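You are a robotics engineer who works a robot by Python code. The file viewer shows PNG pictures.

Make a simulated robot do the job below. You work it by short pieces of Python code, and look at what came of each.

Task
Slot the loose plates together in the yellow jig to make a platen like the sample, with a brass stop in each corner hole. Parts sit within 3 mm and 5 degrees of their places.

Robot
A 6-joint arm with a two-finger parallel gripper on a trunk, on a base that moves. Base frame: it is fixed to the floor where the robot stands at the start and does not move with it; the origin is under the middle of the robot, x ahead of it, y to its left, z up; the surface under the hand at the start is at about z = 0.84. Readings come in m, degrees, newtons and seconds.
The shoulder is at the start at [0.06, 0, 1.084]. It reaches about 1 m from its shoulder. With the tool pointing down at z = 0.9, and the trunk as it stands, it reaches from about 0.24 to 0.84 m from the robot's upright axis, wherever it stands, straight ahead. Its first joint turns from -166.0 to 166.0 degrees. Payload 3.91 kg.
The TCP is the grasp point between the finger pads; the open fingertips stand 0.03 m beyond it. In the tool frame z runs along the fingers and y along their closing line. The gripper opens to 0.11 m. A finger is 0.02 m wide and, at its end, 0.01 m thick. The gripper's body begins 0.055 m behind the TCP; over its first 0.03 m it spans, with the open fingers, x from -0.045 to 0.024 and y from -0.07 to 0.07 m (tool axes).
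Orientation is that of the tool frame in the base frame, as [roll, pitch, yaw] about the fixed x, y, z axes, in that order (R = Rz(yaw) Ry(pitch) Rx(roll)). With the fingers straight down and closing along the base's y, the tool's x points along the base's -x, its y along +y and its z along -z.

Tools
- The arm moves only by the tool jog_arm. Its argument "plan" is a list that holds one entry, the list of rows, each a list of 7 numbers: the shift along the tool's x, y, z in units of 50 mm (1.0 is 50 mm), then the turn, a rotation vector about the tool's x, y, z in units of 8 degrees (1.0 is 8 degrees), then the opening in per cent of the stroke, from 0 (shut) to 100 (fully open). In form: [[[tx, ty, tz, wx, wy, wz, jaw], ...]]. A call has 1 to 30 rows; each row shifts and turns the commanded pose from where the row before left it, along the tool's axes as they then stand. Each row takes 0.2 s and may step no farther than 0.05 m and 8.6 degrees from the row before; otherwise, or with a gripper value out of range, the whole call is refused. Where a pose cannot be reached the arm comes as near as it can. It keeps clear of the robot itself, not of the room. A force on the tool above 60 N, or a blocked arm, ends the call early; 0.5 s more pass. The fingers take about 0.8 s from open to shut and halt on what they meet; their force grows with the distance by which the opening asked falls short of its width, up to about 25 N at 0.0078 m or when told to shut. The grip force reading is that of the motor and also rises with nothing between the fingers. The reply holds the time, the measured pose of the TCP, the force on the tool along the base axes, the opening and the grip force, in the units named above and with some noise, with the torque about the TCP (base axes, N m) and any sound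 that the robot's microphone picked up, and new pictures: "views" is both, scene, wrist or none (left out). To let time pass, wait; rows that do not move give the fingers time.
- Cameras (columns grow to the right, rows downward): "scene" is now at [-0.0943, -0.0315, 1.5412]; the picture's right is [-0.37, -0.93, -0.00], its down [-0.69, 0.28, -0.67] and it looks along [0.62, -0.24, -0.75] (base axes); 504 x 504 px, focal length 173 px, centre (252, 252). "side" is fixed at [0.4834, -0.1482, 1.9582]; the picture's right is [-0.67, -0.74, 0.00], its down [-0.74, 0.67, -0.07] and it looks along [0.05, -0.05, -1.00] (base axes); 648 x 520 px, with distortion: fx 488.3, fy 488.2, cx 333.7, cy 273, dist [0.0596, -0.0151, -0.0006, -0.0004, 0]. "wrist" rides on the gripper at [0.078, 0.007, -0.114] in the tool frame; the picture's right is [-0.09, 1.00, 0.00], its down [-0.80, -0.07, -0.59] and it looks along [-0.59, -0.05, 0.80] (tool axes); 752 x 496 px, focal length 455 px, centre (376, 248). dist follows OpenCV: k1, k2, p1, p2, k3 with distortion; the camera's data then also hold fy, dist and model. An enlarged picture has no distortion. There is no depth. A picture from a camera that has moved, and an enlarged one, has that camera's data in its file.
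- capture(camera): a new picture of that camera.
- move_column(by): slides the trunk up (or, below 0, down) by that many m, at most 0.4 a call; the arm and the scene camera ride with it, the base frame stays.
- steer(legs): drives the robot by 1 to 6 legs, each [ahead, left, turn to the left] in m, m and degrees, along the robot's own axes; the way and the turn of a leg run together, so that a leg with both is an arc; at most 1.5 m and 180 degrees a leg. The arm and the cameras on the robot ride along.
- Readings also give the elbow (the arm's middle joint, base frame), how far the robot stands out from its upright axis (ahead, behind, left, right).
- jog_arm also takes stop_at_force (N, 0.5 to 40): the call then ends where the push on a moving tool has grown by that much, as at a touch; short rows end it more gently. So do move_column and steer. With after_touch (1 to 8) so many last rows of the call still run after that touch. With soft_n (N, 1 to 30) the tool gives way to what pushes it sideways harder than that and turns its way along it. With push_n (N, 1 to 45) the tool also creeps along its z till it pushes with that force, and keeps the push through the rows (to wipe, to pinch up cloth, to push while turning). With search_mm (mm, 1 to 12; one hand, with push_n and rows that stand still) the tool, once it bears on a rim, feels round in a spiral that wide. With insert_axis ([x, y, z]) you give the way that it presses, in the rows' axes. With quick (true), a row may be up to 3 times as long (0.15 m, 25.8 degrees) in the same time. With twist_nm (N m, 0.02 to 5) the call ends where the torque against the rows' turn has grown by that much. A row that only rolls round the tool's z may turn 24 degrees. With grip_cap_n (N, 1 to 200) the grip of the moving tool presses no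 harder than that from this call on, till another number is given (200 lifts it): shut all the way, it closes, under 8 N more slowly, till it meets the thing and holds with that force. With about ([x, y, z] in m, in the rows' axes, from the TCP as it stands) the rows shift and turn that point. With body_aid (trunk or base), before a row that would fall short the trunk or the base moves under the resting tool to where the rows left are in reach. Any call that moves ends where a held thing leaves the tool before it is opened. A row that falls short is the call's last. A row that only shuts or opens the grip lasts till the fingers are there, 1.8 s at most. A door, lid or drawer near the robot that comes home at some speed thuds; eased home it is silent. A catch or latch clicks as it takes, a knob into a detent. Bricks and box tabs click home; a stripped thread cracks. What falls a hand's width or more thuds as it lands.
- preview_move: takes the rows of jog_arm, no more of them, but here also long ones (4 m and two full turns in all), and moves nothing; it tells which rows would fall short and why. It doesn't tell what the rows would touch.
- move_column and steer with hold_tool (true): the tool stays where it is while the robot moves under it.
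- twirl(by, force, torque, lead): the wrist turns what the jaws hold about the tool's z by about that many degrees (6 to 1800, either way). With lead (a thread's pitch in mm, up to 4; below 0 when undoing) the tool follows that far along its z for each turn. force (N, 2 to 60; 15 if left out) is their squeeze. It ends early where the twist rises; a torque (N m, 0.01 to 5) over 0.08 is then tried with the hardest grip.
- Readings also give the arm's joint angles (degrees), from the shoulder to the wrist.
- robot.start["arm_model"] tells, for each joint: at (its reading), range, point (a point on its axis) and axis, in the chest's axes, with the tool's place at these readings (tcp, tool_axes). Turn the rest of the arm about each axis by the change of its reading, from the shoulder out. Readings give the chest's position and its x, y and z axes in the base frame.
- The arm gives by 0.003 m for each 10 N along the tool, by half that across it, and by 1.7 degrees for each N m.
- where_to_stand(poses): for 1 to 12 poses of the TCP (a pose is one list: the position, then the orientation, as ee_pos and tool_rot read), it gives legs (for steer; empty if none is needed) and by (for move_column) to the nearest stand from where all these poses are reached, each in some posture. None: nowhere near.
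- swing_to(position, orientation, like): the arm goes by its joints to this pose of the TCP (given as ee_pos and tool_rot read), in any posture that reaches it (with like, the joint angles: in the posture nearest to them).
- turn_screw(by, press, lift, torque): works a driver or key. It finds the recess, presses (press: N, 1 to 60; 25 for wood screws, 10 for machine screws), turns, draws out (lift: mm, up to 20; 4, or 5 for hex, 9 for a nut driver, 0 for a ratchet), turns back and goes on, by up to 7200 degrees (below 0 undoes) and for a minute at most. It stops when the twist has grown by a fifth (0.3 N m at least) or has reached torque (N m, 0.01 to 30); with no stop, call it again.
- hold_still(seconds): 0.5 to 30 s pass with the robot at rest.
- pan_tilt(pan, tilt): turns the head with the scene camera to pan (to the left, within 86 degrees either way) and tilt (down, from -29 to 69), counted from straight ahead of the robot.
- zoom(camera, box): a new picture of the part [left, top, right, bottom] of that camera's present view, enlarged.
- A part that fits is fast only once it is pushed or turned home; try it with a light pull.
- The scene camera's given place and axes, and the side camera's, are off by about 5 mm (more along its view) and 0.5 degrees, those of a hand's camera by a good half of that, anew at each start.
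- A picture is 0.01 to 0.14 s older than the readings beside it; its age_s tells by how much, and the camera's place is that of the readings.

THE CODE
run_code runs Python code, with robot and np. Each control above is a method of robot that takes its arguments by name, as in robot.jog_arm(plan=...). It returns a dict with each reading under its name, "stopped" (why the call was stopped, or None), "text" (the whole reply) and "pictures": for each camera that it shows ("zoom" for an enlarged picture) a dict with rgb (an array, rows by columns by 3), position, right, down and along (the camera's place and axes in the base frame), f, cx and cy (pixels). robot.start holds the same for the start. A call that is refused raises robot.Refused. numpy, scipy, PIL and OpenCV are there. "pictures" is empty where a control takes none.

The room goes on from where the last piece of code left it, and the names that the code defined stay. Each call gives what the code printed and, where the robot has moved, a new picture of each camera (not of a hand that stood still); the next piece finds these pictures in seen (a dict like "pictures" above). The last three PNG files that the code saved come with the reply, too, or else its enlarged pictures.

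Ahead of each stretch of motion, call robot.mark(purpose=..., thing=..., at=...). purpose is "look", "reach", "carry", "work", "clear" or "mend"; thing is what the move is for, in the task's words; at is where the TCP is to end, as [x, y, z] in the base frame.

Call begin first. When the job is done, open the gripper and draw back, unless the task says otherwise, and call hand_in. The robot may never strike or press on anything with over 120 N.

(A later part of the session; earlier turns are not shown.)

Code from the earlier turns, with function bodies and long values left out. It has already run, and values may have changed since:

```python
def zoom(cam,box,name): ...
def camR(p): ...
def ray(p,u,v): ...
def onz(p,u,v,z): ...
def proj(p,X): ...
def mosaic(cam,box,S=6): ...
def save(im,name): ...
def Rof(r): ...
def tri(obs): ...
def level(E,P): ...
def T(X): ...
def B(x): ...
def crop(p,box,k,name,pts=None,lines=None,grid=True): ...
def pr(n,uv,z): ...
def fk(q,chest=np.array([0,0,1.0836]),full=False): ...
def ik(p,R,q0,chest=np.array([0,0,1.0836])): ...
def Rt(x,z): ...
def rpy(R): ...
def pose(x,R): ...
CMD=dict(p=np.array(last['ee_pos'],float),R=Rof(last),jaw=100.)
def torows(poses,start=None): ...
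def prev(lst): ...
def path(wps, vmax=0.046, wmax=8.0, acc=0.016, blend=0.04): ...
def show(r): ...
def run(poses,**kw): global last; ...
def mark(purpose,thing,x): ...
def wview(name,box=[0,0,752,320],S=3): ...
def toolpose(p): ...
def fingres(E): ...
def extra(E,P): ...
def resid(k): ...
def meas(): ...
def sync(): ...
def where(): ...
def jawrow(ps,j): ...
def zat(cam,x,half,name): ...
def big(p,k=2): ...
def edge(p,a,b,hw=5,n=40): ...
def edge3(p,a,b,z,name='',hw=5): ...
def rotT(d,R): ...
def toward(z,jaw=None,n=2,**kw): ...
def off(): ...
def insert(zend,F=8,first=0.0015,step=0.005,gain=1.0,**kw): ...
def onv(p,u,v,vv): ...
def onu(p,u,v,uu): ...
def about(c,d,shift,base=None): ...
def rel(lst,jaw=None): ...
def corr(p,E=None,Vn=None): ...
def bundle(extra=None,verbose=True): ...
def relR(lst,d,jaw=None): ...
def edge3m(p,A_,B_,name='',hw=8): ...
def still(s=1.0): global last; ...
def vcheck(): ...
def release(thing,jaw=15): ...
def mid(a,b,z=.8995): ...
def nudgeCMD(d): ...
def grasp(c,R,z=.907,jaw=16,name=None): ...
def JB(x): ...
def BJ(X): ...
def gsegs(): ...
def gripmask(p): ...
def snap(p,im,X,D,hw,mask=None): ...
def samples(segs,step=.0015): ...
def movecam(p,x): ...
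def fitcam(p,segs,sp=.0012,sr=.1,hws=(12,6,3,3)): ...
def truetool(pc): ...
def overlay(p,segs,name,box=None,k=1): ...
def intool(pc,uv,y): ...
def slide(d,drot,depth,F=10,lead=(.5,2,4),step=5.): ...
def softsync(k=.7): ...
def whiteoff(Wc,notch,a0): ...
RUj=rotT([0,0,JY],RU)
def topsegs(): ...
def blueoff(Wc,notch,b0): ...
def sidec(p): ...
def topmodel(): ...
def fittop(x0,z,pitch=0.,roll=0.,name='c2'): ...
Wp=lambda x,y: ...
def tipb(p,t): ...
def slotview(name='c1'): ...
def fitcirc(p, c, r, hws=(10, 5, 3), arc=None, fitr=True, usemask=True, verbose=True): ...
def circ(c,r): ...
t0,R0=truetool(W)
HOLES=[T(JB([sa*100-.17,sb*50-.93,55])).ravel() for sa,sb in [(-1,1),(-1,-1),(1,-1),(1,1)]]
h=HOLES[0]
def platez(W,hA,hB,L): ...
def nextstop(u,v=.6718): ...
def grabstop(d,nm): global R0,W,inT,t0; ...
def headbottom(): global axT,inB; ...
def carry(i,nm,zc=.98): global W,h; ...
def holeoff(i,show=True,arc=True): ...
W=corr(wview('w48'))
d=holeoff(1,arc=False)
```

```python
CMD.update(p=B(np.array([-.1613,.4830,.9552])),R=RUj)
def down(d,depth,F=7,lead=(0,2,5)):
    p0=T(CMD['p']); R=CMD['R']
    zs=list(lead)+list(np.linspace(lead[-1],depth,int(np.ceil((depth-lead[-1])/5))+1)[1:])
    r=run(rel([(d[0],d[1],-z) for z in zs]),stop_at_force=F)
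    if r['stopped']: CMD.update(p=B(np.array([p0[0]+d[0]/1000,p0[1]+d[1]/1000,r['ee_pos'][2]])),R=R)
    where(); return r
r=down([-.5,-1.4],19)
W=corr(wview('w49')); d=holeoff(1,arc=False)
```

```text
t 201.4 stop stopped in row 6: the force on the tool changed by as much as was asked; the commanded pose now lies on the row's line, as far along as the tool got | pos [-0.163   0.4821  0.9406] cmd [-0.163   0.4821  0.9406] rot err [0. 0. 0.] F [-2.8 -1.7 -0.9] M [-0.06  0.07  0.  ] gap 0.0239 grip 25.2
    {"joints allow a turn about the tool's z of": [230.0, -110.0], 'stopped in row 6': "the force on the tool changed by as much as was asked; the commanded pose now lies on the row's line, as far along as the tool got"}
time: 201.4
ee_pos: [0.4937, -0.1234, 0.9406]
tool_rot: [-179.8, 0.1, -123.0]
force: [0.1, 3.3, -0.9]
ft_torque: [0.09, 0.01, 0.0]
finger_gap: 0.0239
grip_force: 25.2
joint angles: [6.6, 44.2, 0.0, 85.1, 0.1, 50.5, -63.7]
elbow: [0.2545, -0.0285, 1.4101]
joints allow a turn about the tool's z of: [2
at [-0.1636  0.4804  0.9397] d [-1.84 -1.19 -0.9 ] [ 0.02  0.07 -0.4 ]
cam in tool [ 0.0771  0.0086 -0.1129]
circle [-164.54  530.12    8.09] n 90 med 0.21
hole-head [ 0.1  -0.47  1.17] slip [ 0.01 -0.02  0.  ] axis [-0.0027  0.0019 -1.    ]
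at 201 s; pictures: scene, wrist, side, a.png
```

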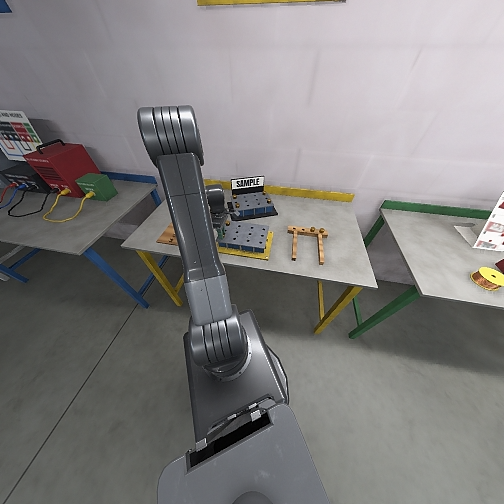

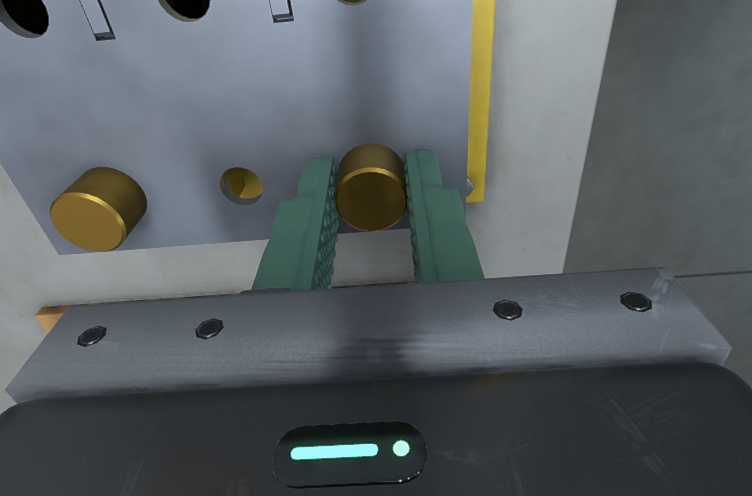

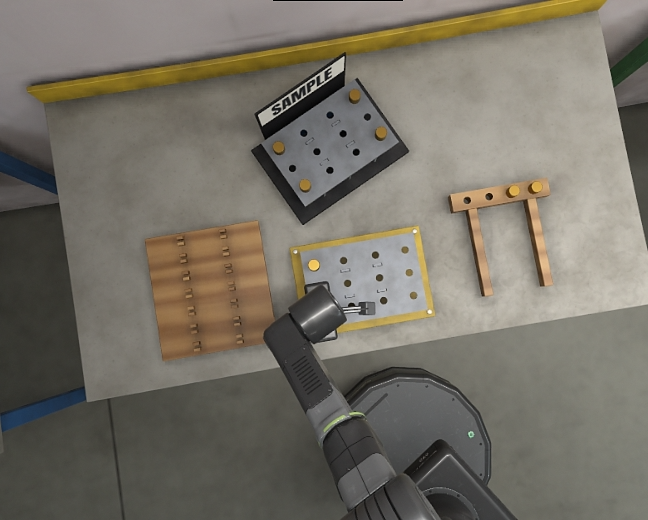

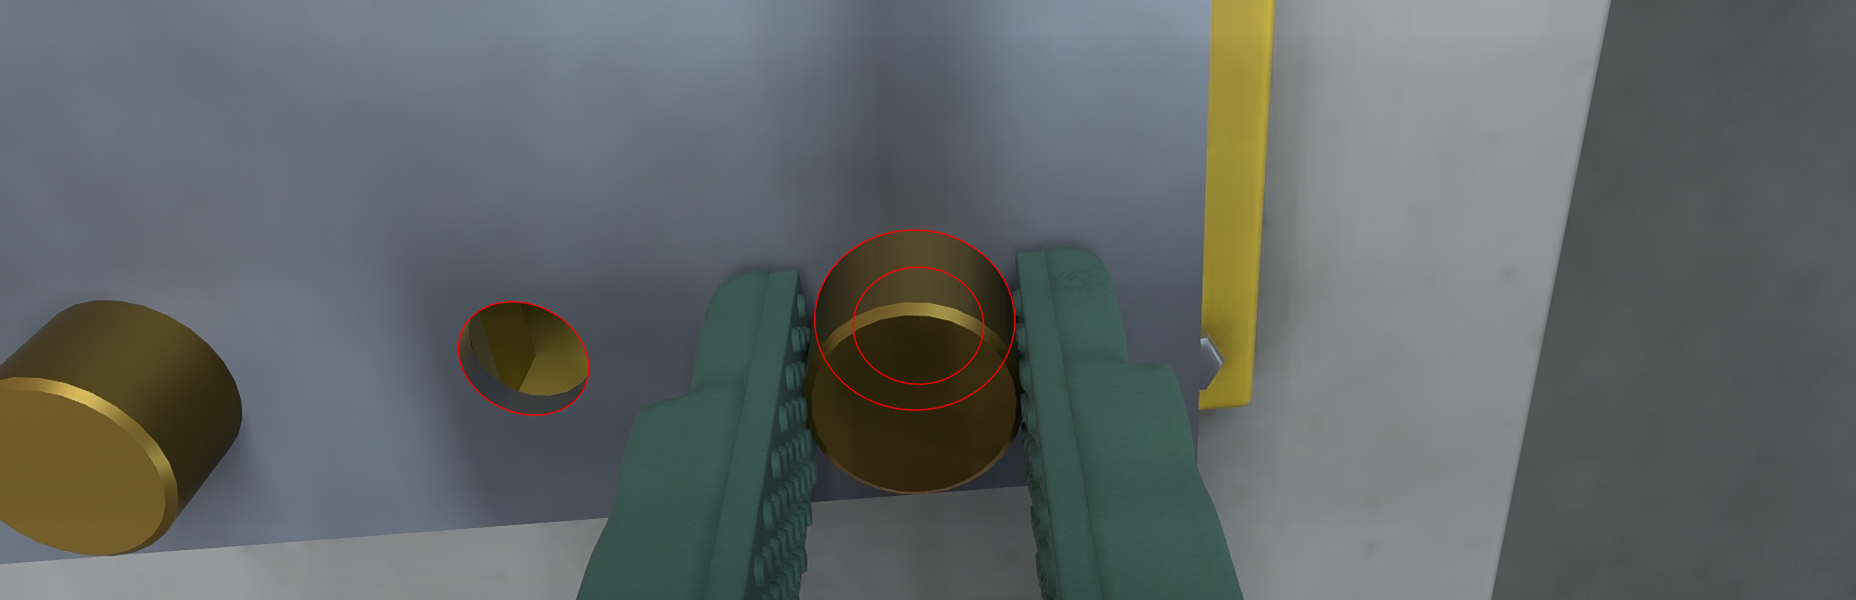

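```python
r=nextstop(.3008,.6738)
def stopoff(u,nm):
    global W
    W=corr(wview(nm)); t,R=truetool(W)
    b,_=fitcirc(W,[u,.671,.865],.0125,hws=(16,6,3),arc=(-60,60),fitr=False)
    a,ra=fitcirc(W,[b[0],b[1],.885],.0115,hws=(5,3,3))
    overlay(W,[circ(a,ra),circ(b,.0125)],'a',box=(700,0,1600,900)); dd=(b-T(t))*1000; print('stop - tool',dd.round(2)); return dd
dd=stopoff(.3005,'w50')
save(big(zat('scene',[-.09,.55,.91],42,'sc50')),'c')
```

```text
t 202.2 stop None | pos [-0.1607  0.4818  0.9406] cmd [-0.1618  0.4816  0.9406] rot err [ 0.1   0.1  -0.34] F [-0.   0.6  0.1] M [0.03 0.02 0.04] gap 0.0371 grip 0.0
    {'mean force': [0.38, 0.63, -0.24], "joints allow a turn about the tool's z of": [230.0, -110.0]}
t 206.8 stop None | pos [0.3034 0.6711 0.8998] cmd [0.3008 0.6738 0.899 ] rot err [ 0.1   0.1  -0.34] F [-0.1  0.9 -0.5] M [-0.02 -0.   -0.02] gap 0.0371 grip 0.2
    {"joints allow a turn about the tool's z of": [280.0, -60.0]}
at [0.3028 0.6714 0.9004] d [ 1.99 -2.37  1.35] [ 0.06 -0.04 -0.45]
cam in tool [ 0.0768  0.0069 -0.1144]
circle [301.24 672.35  12.5 ] n 60 med 0.22
circle [301.4 672.3  11.4] n 85 med 0.20
stop - tool [ -1.54   0.92 -35.35]
at 207 s; pictures: scene, wrist, side, a.png, c.png
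```

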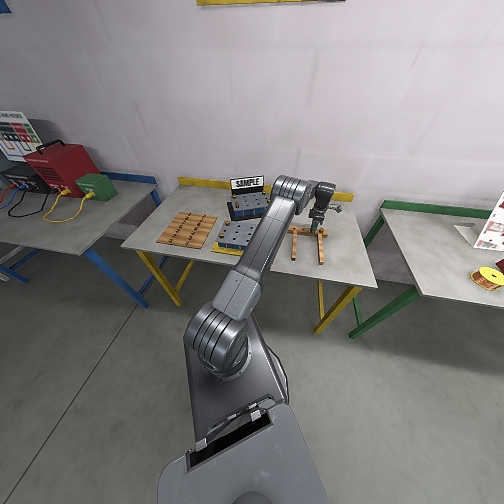

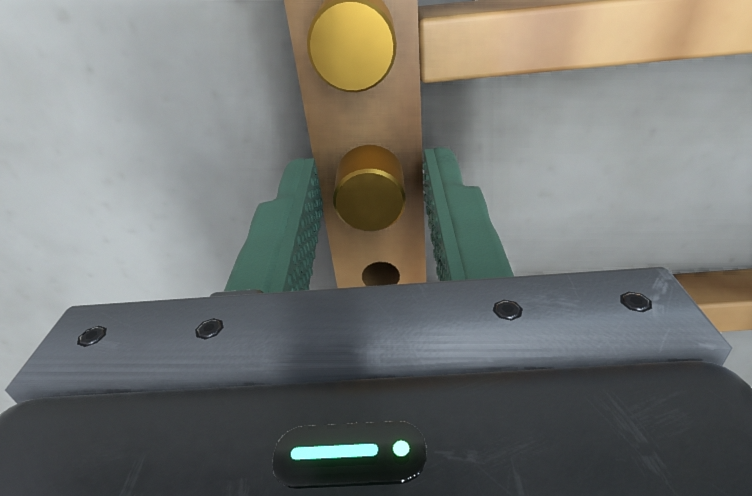

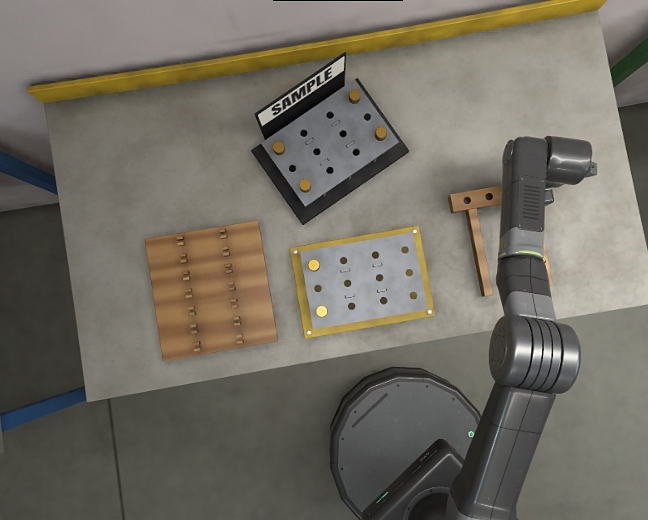

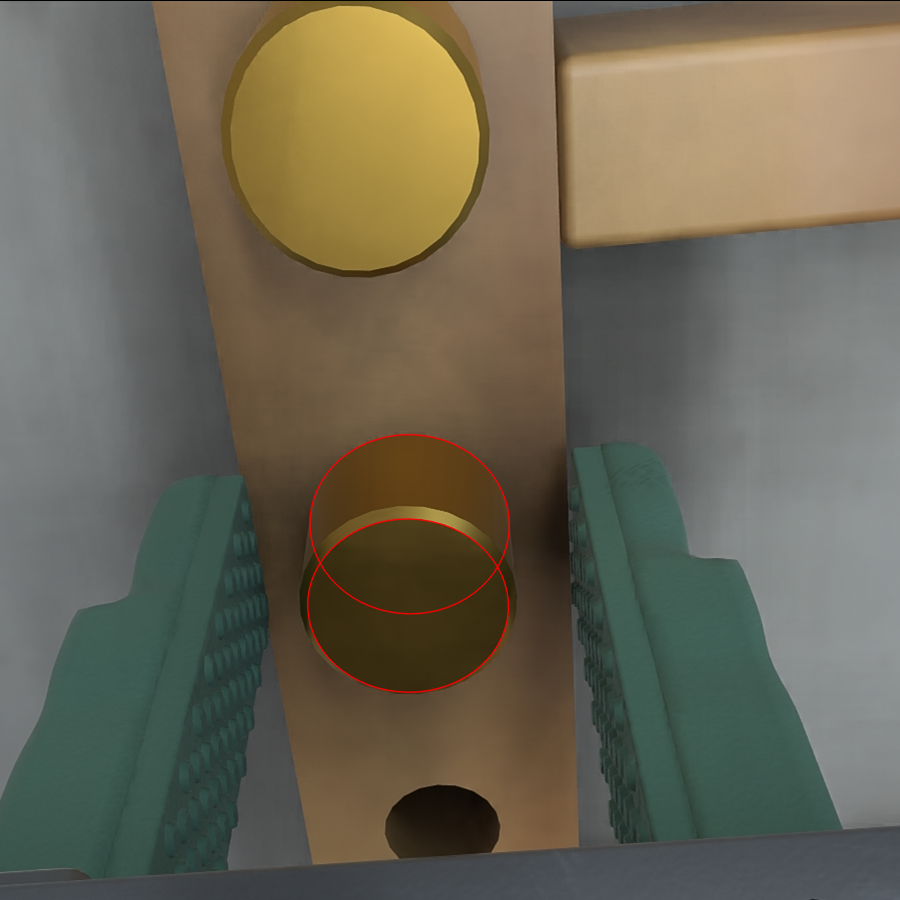

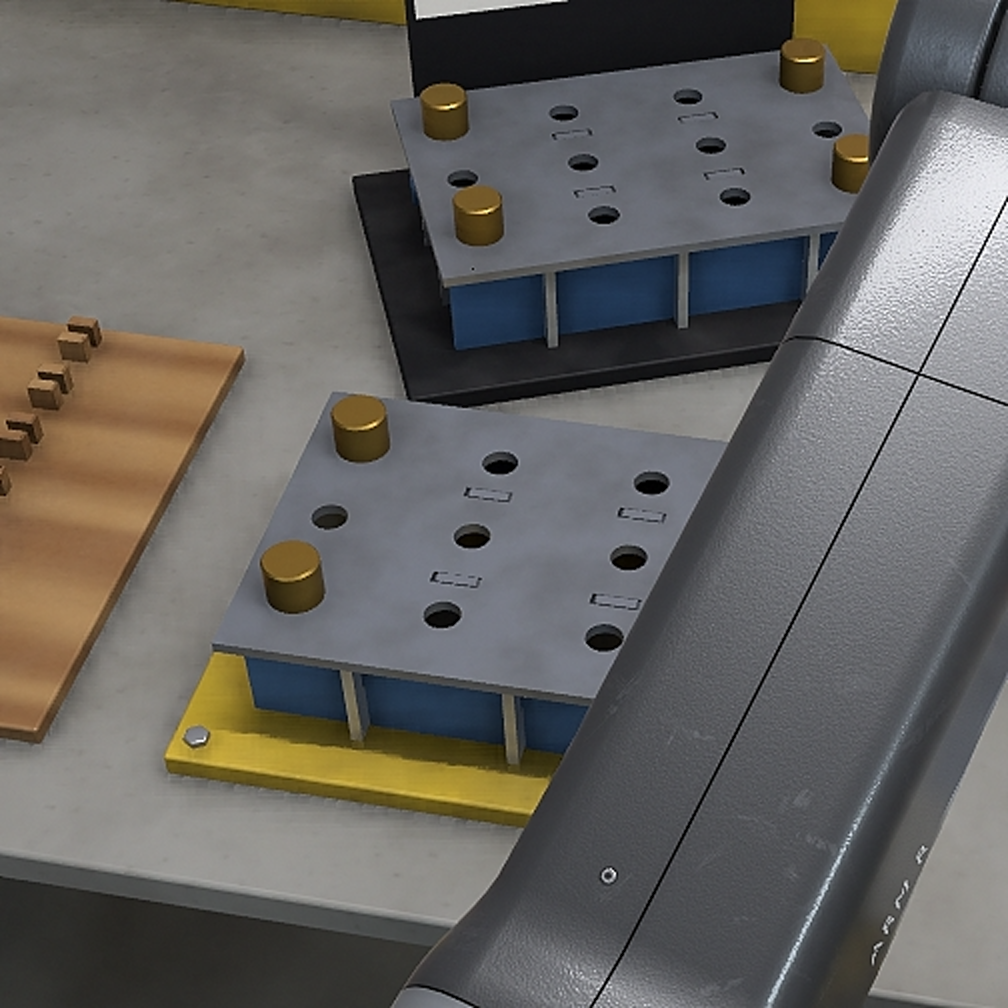

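```python
def grabstop(d,nm):
    global W,t0,R0
    r=run(jawrow(rel([d]),0)); where(); assert .022<r['finger_gap']<.026
    W=corr(wview(nm)); t0,R0=truetool(W); headbottom()
def carry(i,nm,zc=.98,bias=(0,0)):
    global W,h
    h=HOLES[i]; p0=T(CMD['p']); off=T(RUj@inB); g=h-off
    mark('carry','brass stop',g); g=g+np.r_[bias,0]/1000
    r=run(path([([p0[0],p0[1],zc-.01],RUj,0),([g[0],g[1],zc+.008],RUj,0),([g[0],g[1],g[2]+.024],RUj,0)],acc=.010,blend=.035)); where()
    W=corr(wview(nm))
grabstop((-.8,.5,-1),'w51'); assert np.abs(inB-[0,0,.0345]).max()<.004
carry(2,'w52',bias=(1.0,1.6)); d=holeoff(2)
```

```text
t 207.5 stop None | pos [0.3017 0.6719 0.8997] cmd [0.3    0.6743 0.898 ] rot err [ 0.    0.1  -0.34] F [0.2 0.6 0. ] M [ 0.01  0.03 -0.01] gap 0.0239 grip 25.0
    {"joints allow a turn about the tool's z of": [280.0, -60.0]}
at [0.3006 0.6718 0.8992] d [ 0.62 -2.5   1.16] [-0.23  0.14 -0.41]
cam in tool [ 0.0767  0.0069 -0.1131]
circle [300.42 671.78  12.5 ] n 60 med 0.24
head bottom in tool [-0.1159 -0.1194 34.1571]
t 210.7 stop None | pos [0.0376 0.4813 0.9644] cmd [0.0367 0.482  0.964 ] rot err [ 0.1  -0.   -0.34] F [ 0.   0.4 -1.1] M [-0.03  0.01  0.  ] gap 0.0237 grip 24.8
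    {"joints allow a turn about the tool's z of": [250.0, -80.0]}
at [0.0362 0.481  0.9656] d [-0.51 -0.99  1.62] [-0.01 -0.02 -0.4 ]
cam in tool [ 0.0762  0.0074 -0.1149]
circle [ 34.92 532.32   8.18] n 90 med 0.12
circle [ 34.98 481.76   8.18] n 60 med 0.24
spacing 0.05055751362035259
hole-head [ -1.1    0.69 -25.62] slip [ 0.04 -0.04  0.  ] axis [ 0.0027  0.0038 -1.    ]
at 211 s; pictures: scene, wrist, side, a.png
```

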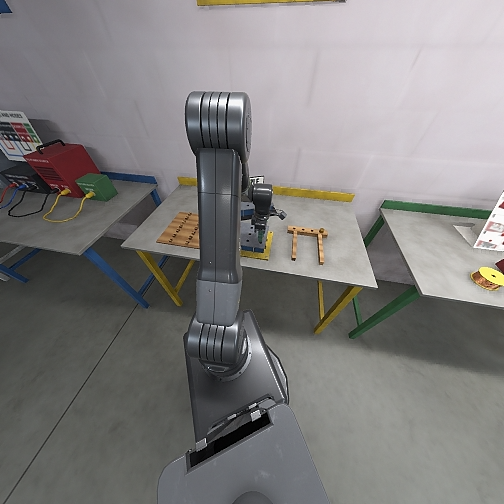

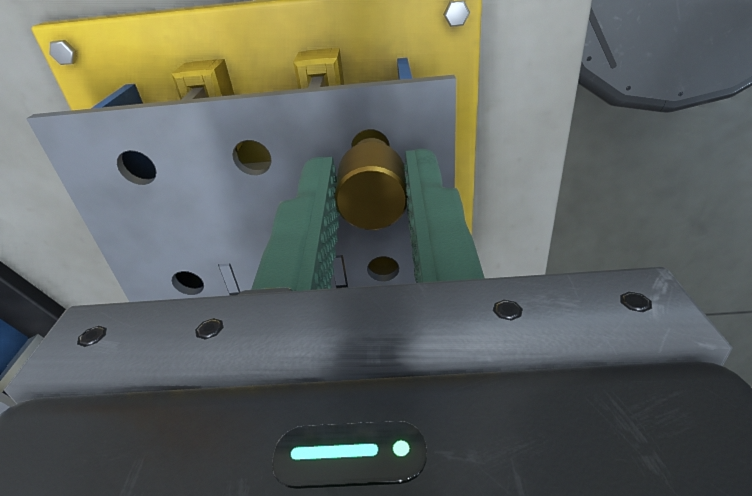

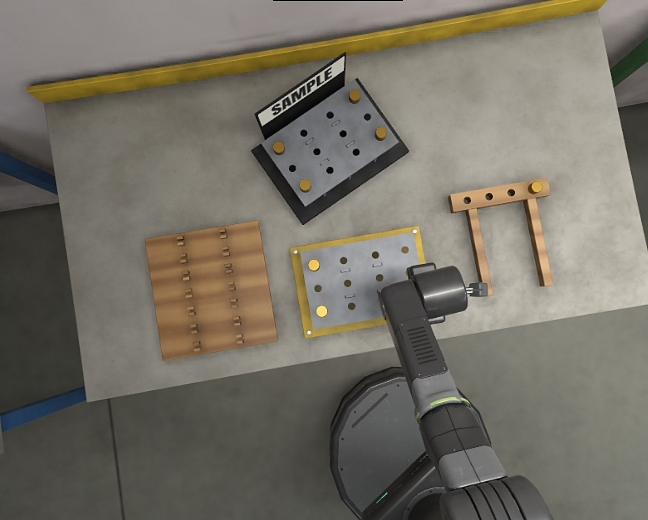

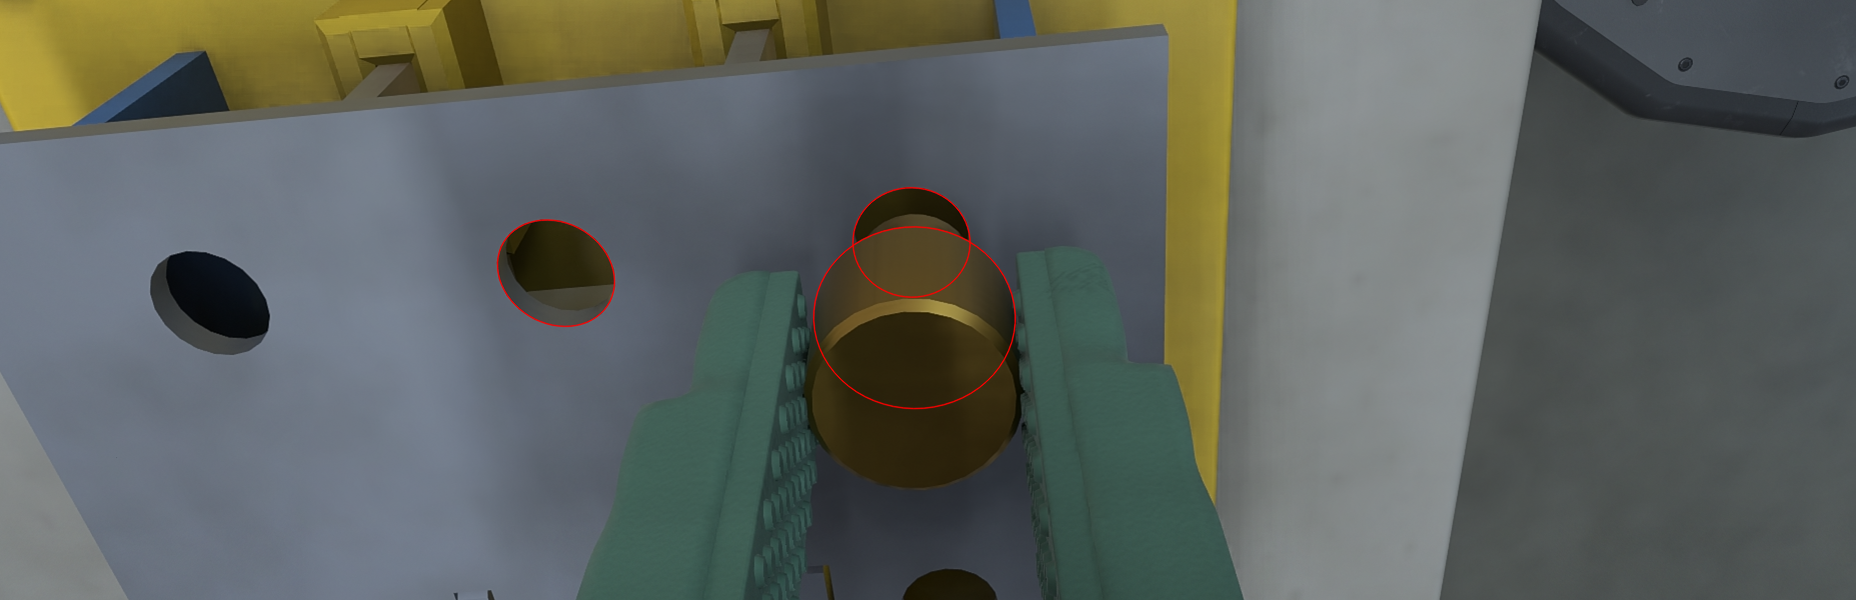

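```python
r=down([-.7,.2],28,F=8,lead=(2,6))
W=corr(wview('w53')); d=holeoff(2,arc=False)
```

```text
t 213.0 stop stopped in row 7: the force on the tool changed by as much as was asked; the commanded pose now lies on the row's line, as far along as the tool got | pos [0.0358 0.4804 0.9419] cmd [0.0358 0.4804 0.9419] rot err [0. 0. 0.] F [ 2.  -0.6 -0.4] M [-0.02 -0.06 -0.02] gap 0.0237 grip 25.1
    {"joints allow a turn about the tool's z of": [250.0, -80.0], 'stopped in row 7': "the force on the tool changed by as much as was asked; the commanded pose now lies on the row's line, as far along as the tool got"}
time: 213.0
ee_pos: [0.3848, -0.2898, 0.9419]
tool_rot: [-179.9, -0.1, -122.9]
force: [-1.6, -1.3, -0.4]
ft_torque: [-0.04, 0.05, -0.02]
finger_gap: 0.0237
grip_force: 25.1
joint angles: [28.6, 41.7, 0.0, 90.2, -0.2, 48.0, -85.6]
elbow: [0.208, -0.1189, 1.4232]
joints allow a turn about the tool's z
at [0.0347 0.4811 0.9413] d [-1.33 -1.02 -0.55] [ 0.05 -0.19 -0.35]
cam in tool [ 0.0764  0.0065 -0.1133]
circle [ 34.36 532.05   8.14] n 90 med 0.21
hole-head [-0.26  0.76 -1.39] slip [-0.01 -0.04  0.  ] axis [ 0.0057  0.0048 -1.    ]
at 213 s; pictures: scene, wrist, side, a.png
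```

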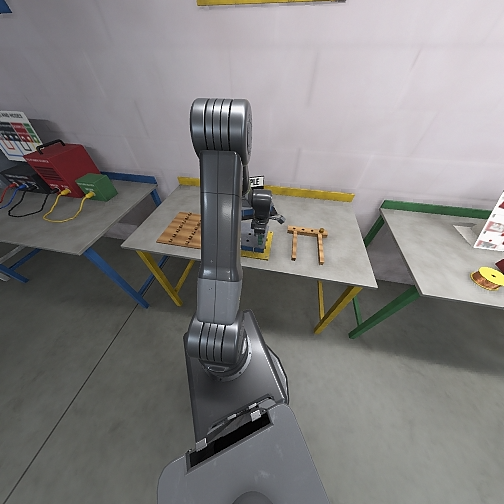

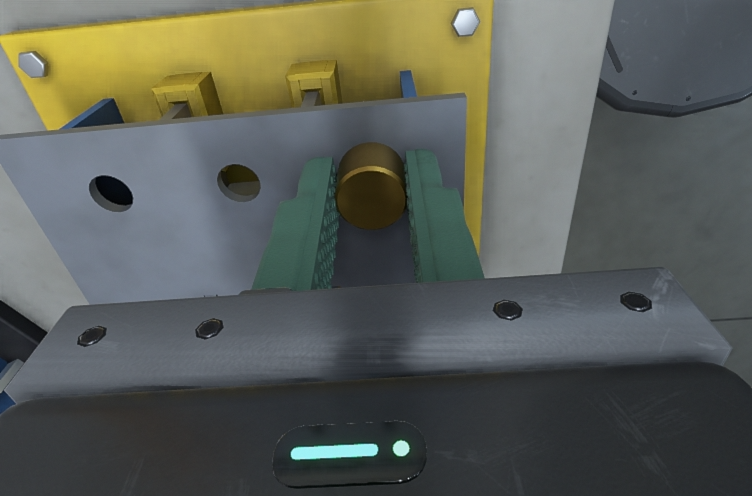

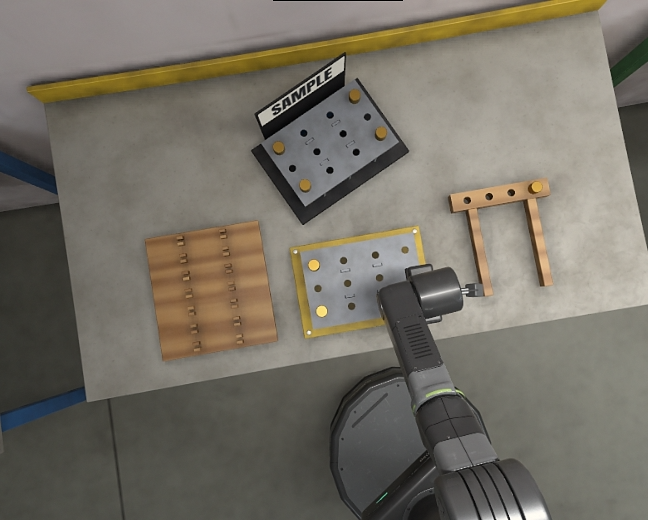

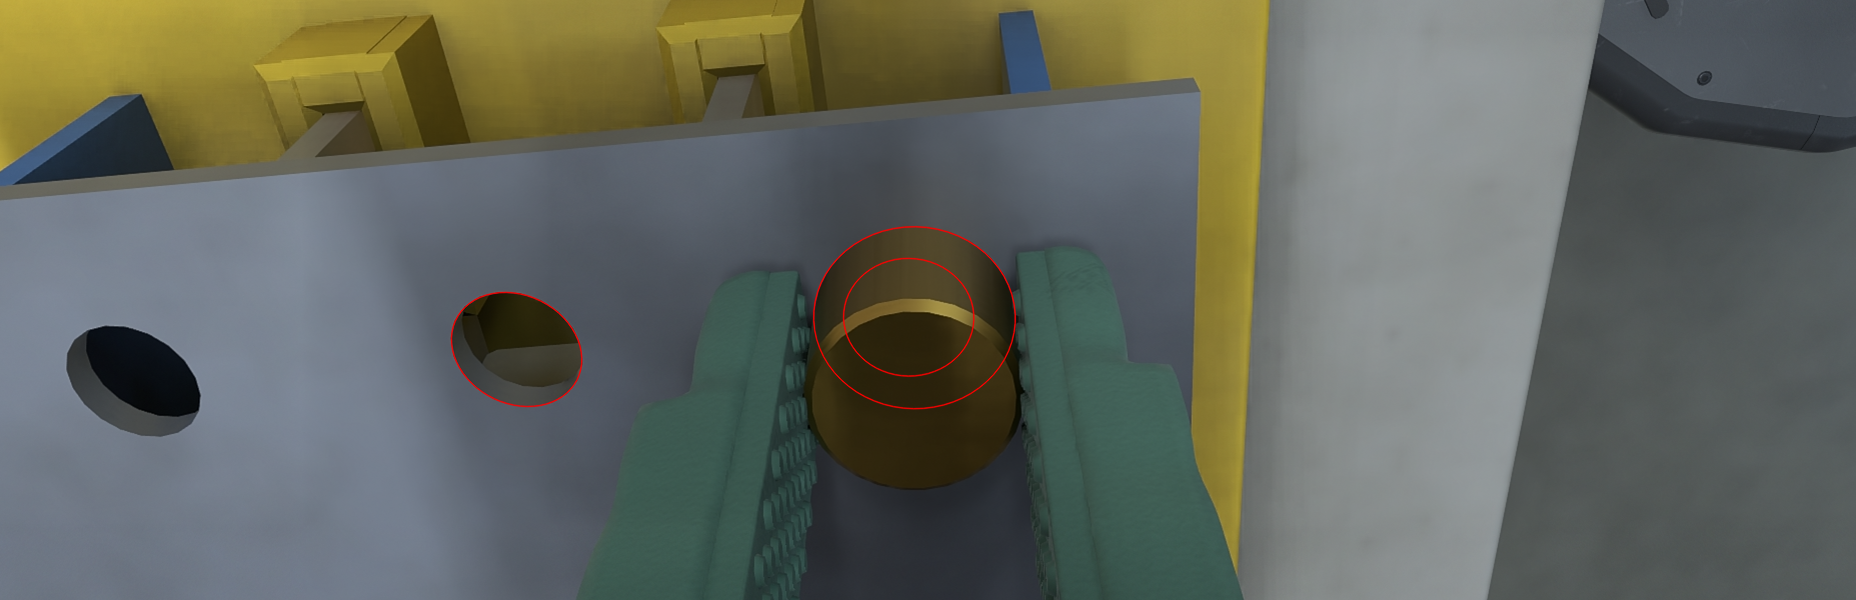

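```python
t,R=truetool(W); z,a,b=platez(W,(HOLES[2]+HOLES[3])/2,HOLES[3],.05); gap=(T(t+R@inB)[2]-z)*1000; print('gap',gap); assert abs(gap)<1.5
u,v=.3502,.6740
p0=T(CMD['p']); mark('clear','brass stop',[p0[0],p0[1],.975]); run(rel([(0,0,0)],34))
mark('reach','brass stop',[u,v,.899])
r=run(path([([p0[0],p0[1],.988],RUj,34),([u,v,.955],RUj,34),([u,v,.898],RUj,34)],acc=.011,blend=.03)); where()
dd=stopoff(.3505,'w54')
save(big(zat('scene',[-.07,.55,.91],42,'sc54')),'c')
```

```text
gap 0.12380641269549297
t 214.0 stop None | pos [0.0351 0.4805 0.9421] cmd [0.036  0.4822 0.9419] rot err [-0.   -0.1  -0.24] F [-0.1  0.1 -1. ] M [ 0.02  0.   -0.04] gap 0.0368 grip 0.0
    {'mean force': [-0.56, -1.03, 0.0], "joints allow a turn about the tool's z of": [250.0, -80.0]}
t 217.2 stop None | pos [0.3514 0.6697 0.8967] cmd [0.3502 0.674  0.898 ] rot err [-0.2   0.   -0.24] F [ 0.2  0.6 -0.5] M [-0.03 -0.04 -0.05] gap 0.0368 grip 0.1
    {"joints allow a turn about the tool's z of": [280.0, -60.0]}
at [0.3505 0.6695 0.8968] d [ 0.3  -4.46 -1.24] [-0.23 -0.08 -0.4 ]
cam in tool [ 0.0767  0.0075 -0.1139]
circle [351.22 671.7   12.5 ] n 60 med 0.04
circle [351.36 671.71  11.42] n 84 med 0.21
stop - tool [  0.72   2.16 -31.76]
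at 217 s; pictures: scene, wrist, side, a.png, c.png
```

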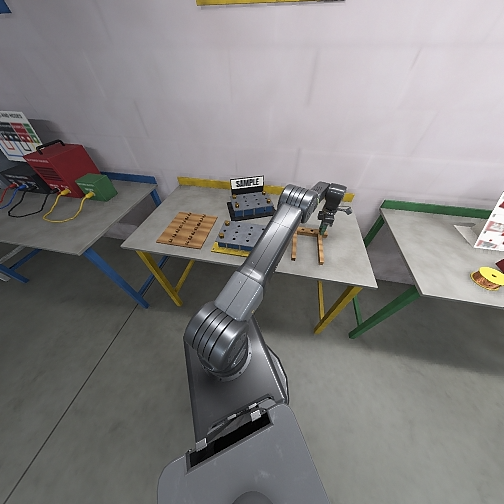

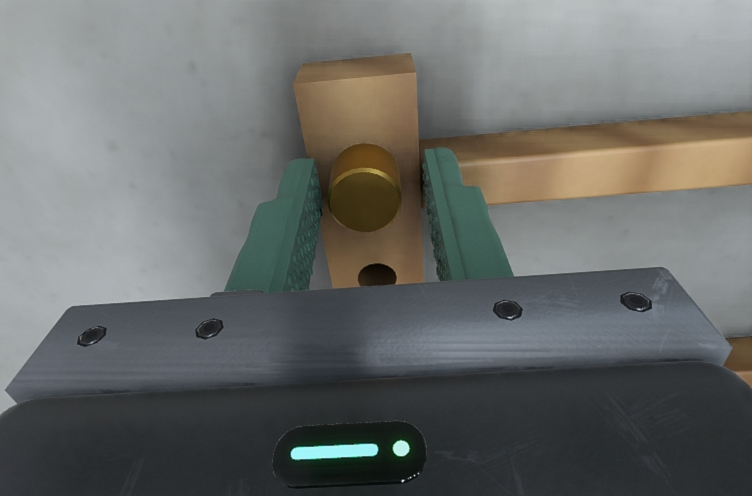

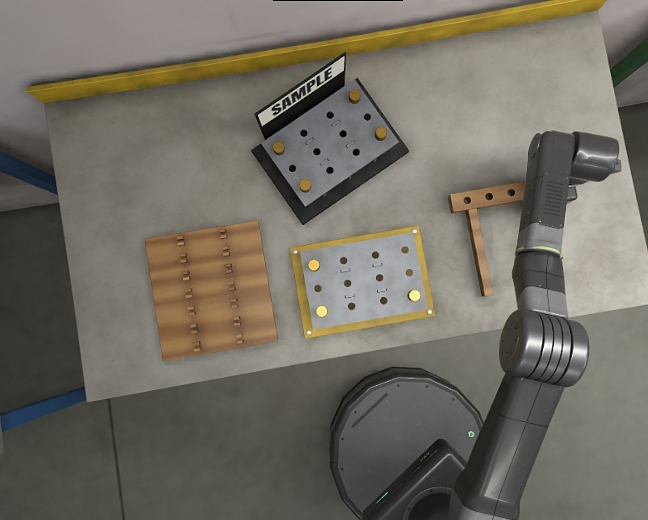

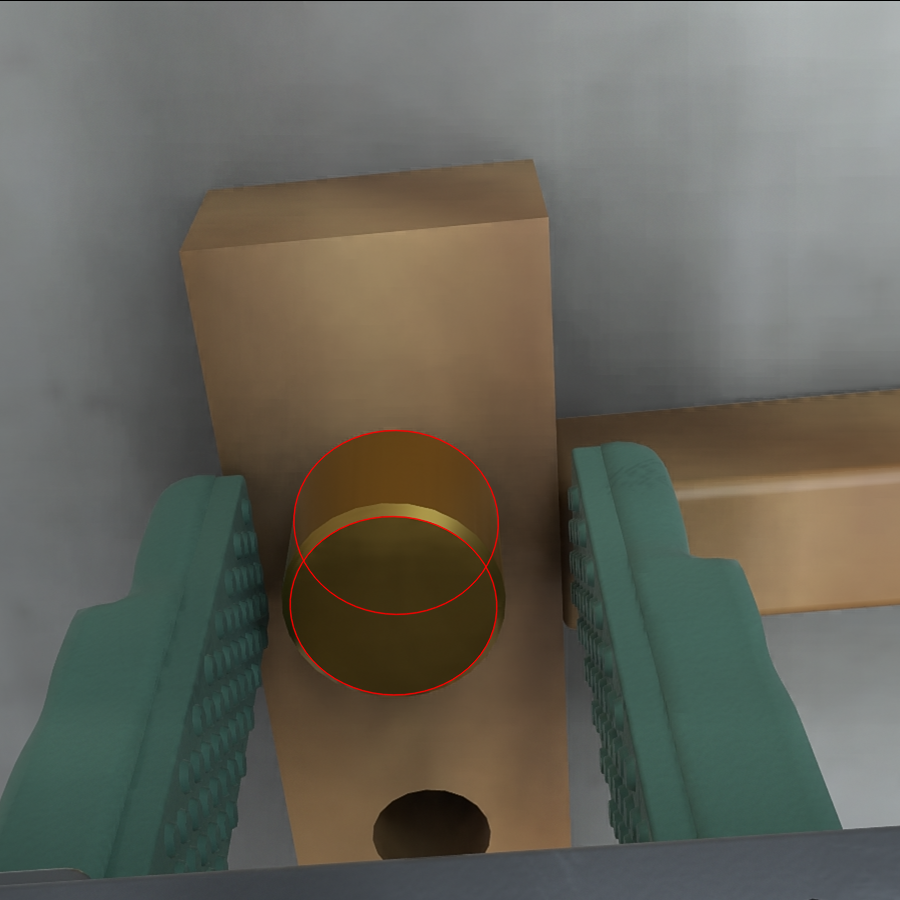

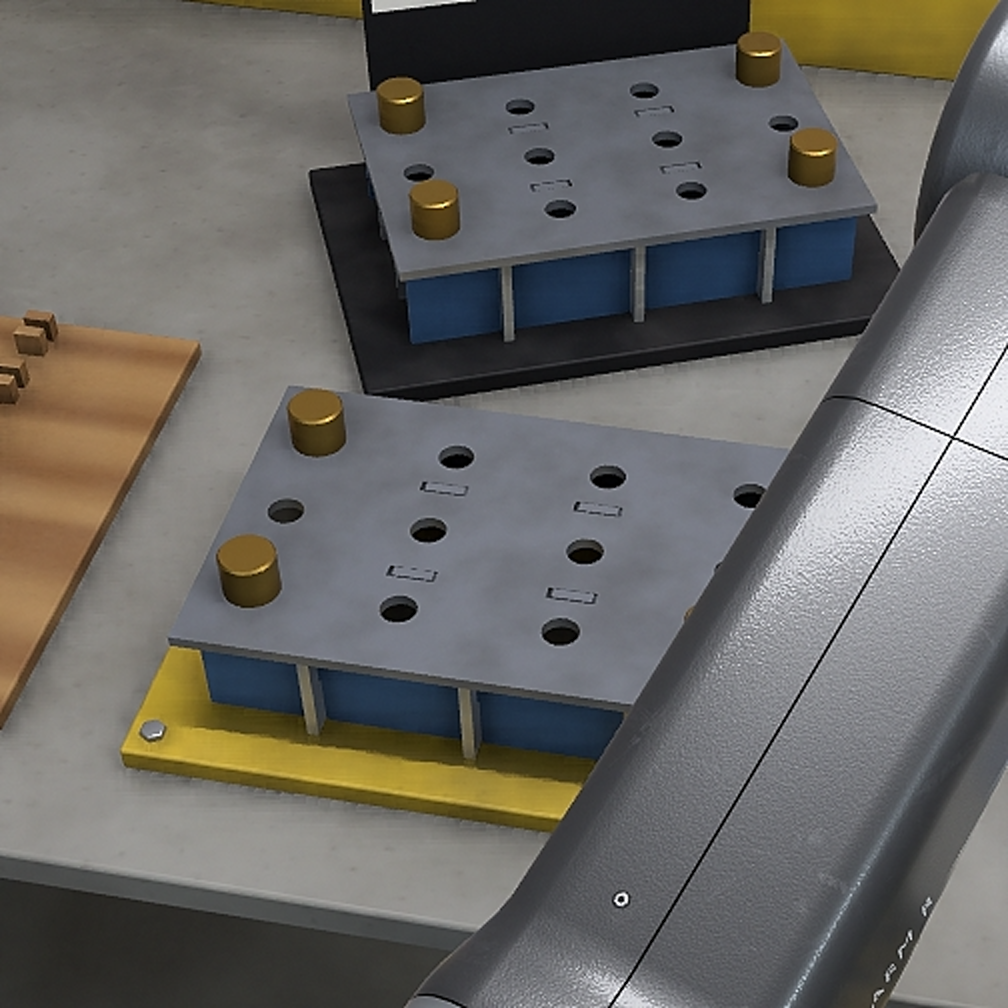

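```python
grabstop((.2,1.8,1.2),'w55'); assert np.abs(inB-[0,0,.0335]).max()<.004
h=HOLES[3]; p0=T(CMD['p']); g=h-T(RUj@inB); mark('carry','brass stop',g); g=g+[.0008,.0020,0]
r=run(path([([p0[0],p0[1],.960],RUj,0),([g[0],g[1],.990],RUj,0),([g[0],g[1],g[2]+.024],RUj,0)],acc=.009,blend=.03)); where()
W=corr(wview('w56')); d=holeoff(3)
```

```text
t 218.1 stop None | pos [0.3514 0.6733 0.8992] cmd [0.3504 0.6758 0.8992] rot err [-0.3  -0.1  -0.24] F [ 0.1 -1.3  0.8] M [-0.01  0.    0.02] gap 0.0237 grip 24.6
    {"joints allow a turn about the tool's z of": [280.0, -60.0]}
at [0.351  0.672  0.8995] d [ 0.57 -3.81  0.31] [-0.3  -0.04 -0.37]
cam in tool [ 0.0774  0.0087 -0.1139]
circle [351.   671.84  12.5 ] n 60 med 0.24
head bottom in tool [ 0.0087 -0.0286 34.5144]
t 221.2 stop None | pos [0.0361 0.5816 0.9635] cmd [0.0363 0.5824 0.9643] rot err [-0.1   0.   -0.34] F [ 0.3  0.9 -1.4] M [-0.    0.02  0.01] gap 0.0237 grip 25.1
    {"joints allow a turn about the tool's z of": [250.0, -80.0]}
at [0.036  0.5818 0.9631] d [-0.28 -0.63 -1.26] [-0.21 -0.08 -0.46]
cam in tool [ 0.0774  0.0069 -0.1134]
circle [ 36.37 531.17   8.11] n 90 med 0.23
circle [ 36.41 581.36   8.11] n 60 med 0.24
spacing 0.05018963197566882
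hole-head [  0.36  -0.36 -22.74] slip [ 0.01 -0.01  0.  ] axis [ 0.0009  0.0016 -1.    ]
at 221 s; pictures: scene, wrist, side, a.png
```

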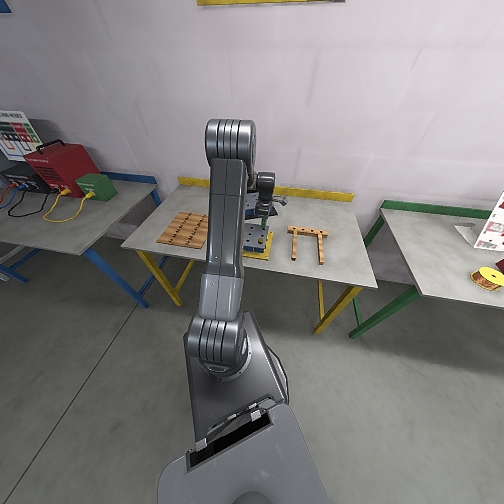

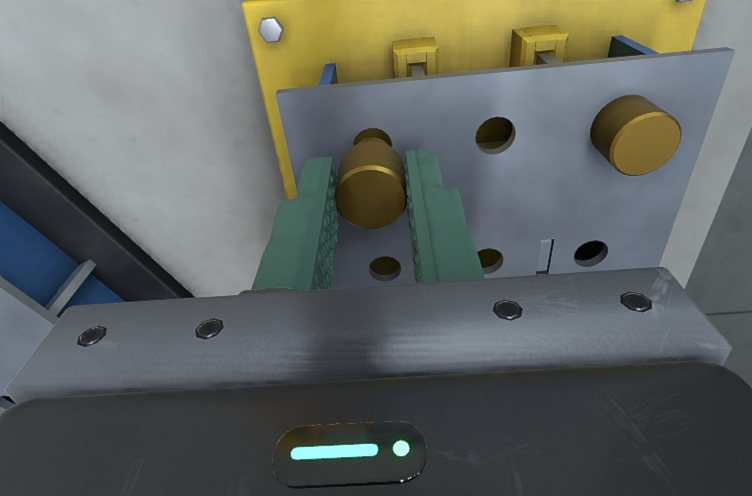

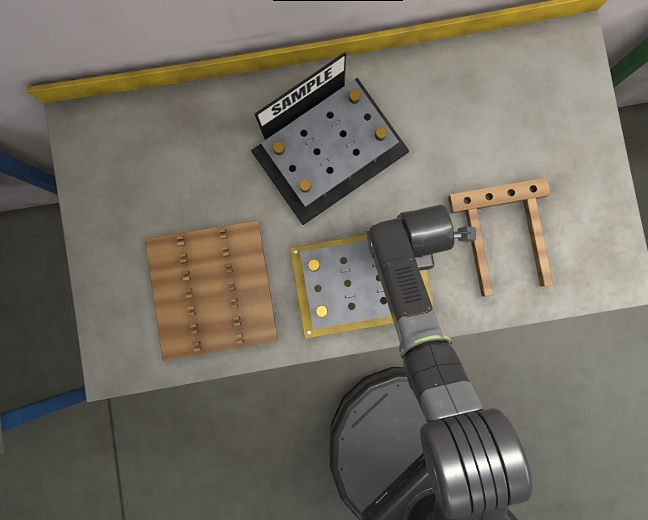

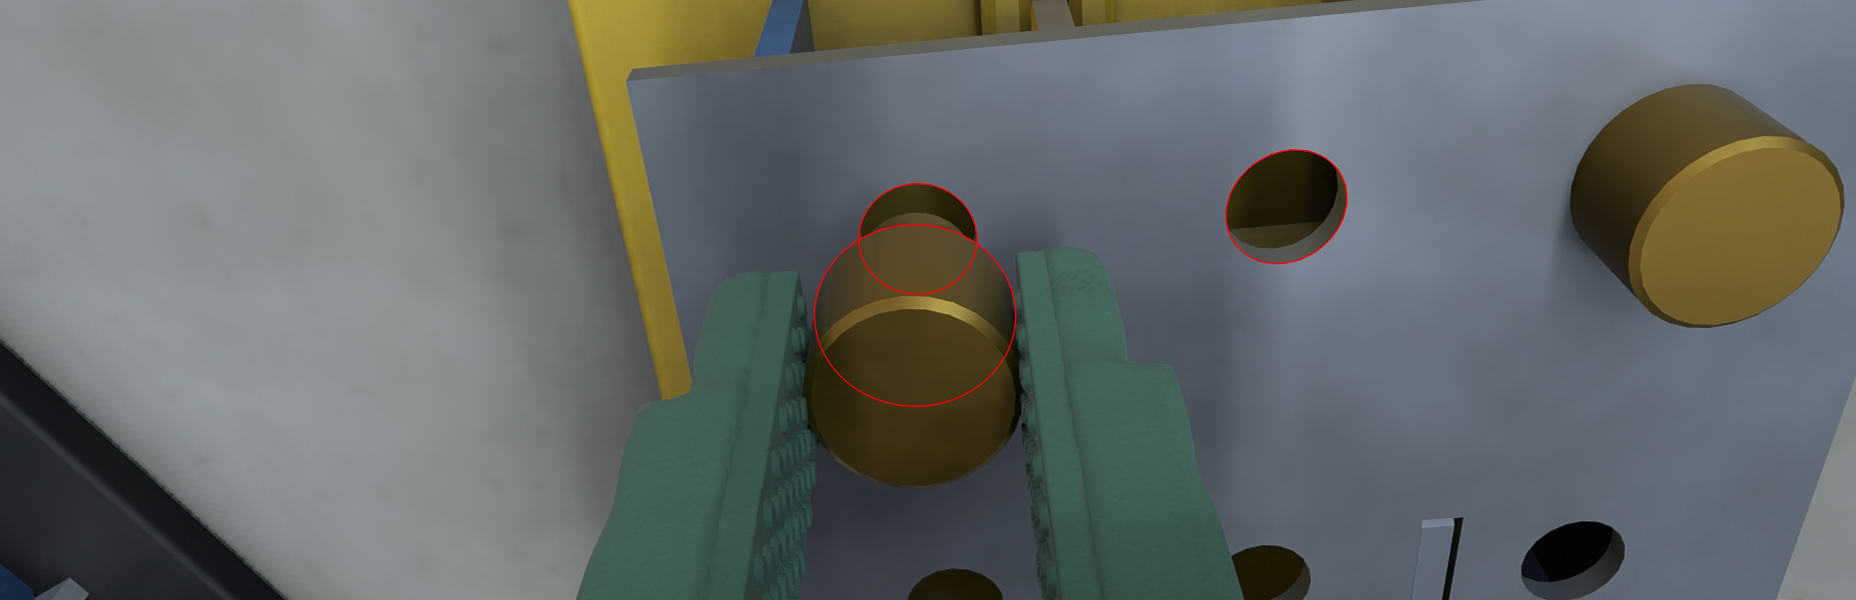

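```python
r=down([.2,-.3],27,F=8,lead=(2,6))
W=corr(wview('w57')); d=holeoff(3,arc=False)
```

```text
t 223.3 stop stopped in row 7: the force on the tool changed by as much as was asked; the commanded pose now lies on the row's line, as far along as the tool got | pos [0.0363 0.5812 0.9407] cmd [0.0363 0.5812 0.9407] rot err [0. 0. 0.] F [-0.2 -1.7  0.8] M [0.01 0.01 0.01] gap 0.0239 grip 25.5
    {"joints allow a turn about the tool's z of": [250.0, -80.0], 'stopped in row 7': "the force on the tool changed by as much as was asked; the commanded pose now lies on the row's line, as far along as the tool got"}
time: 223.3
ee_pos: [0.4694, -0.3447, 0.9407]
tool_rot: [180.0, 0.0, -122.9]
force: [-1.3, 1.1, 0.8]
ft_torque: [0.0, -0.01, 0.01]
finger_gap: 0.0239
grip_force: 25.5
joint angles: [29.4, 51.3, 0.0, 70.2, 0.0, 58.6, -86.5]
elbow: [0.2566, -0.1486, 1.3781]
joints allow a turn about the tool's z of: [
at [0.0348 0.5822 0.9408] d [-1.67  0.08  0.11] [-0.23 -0.05 -0.34]
cam in tool [ 0.0761  0.0059 -0.1139]
circle [ 34.87 531.63   8.1 ] n 90 med 0.24
hole-head [-0.02 -0.49 -0.49] slip [-0.02  0.01  0.  ] axis [ 0.0002  0.0013 -1.    ]
at 223 s; pictures: scene, wrist, side, a.png
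```

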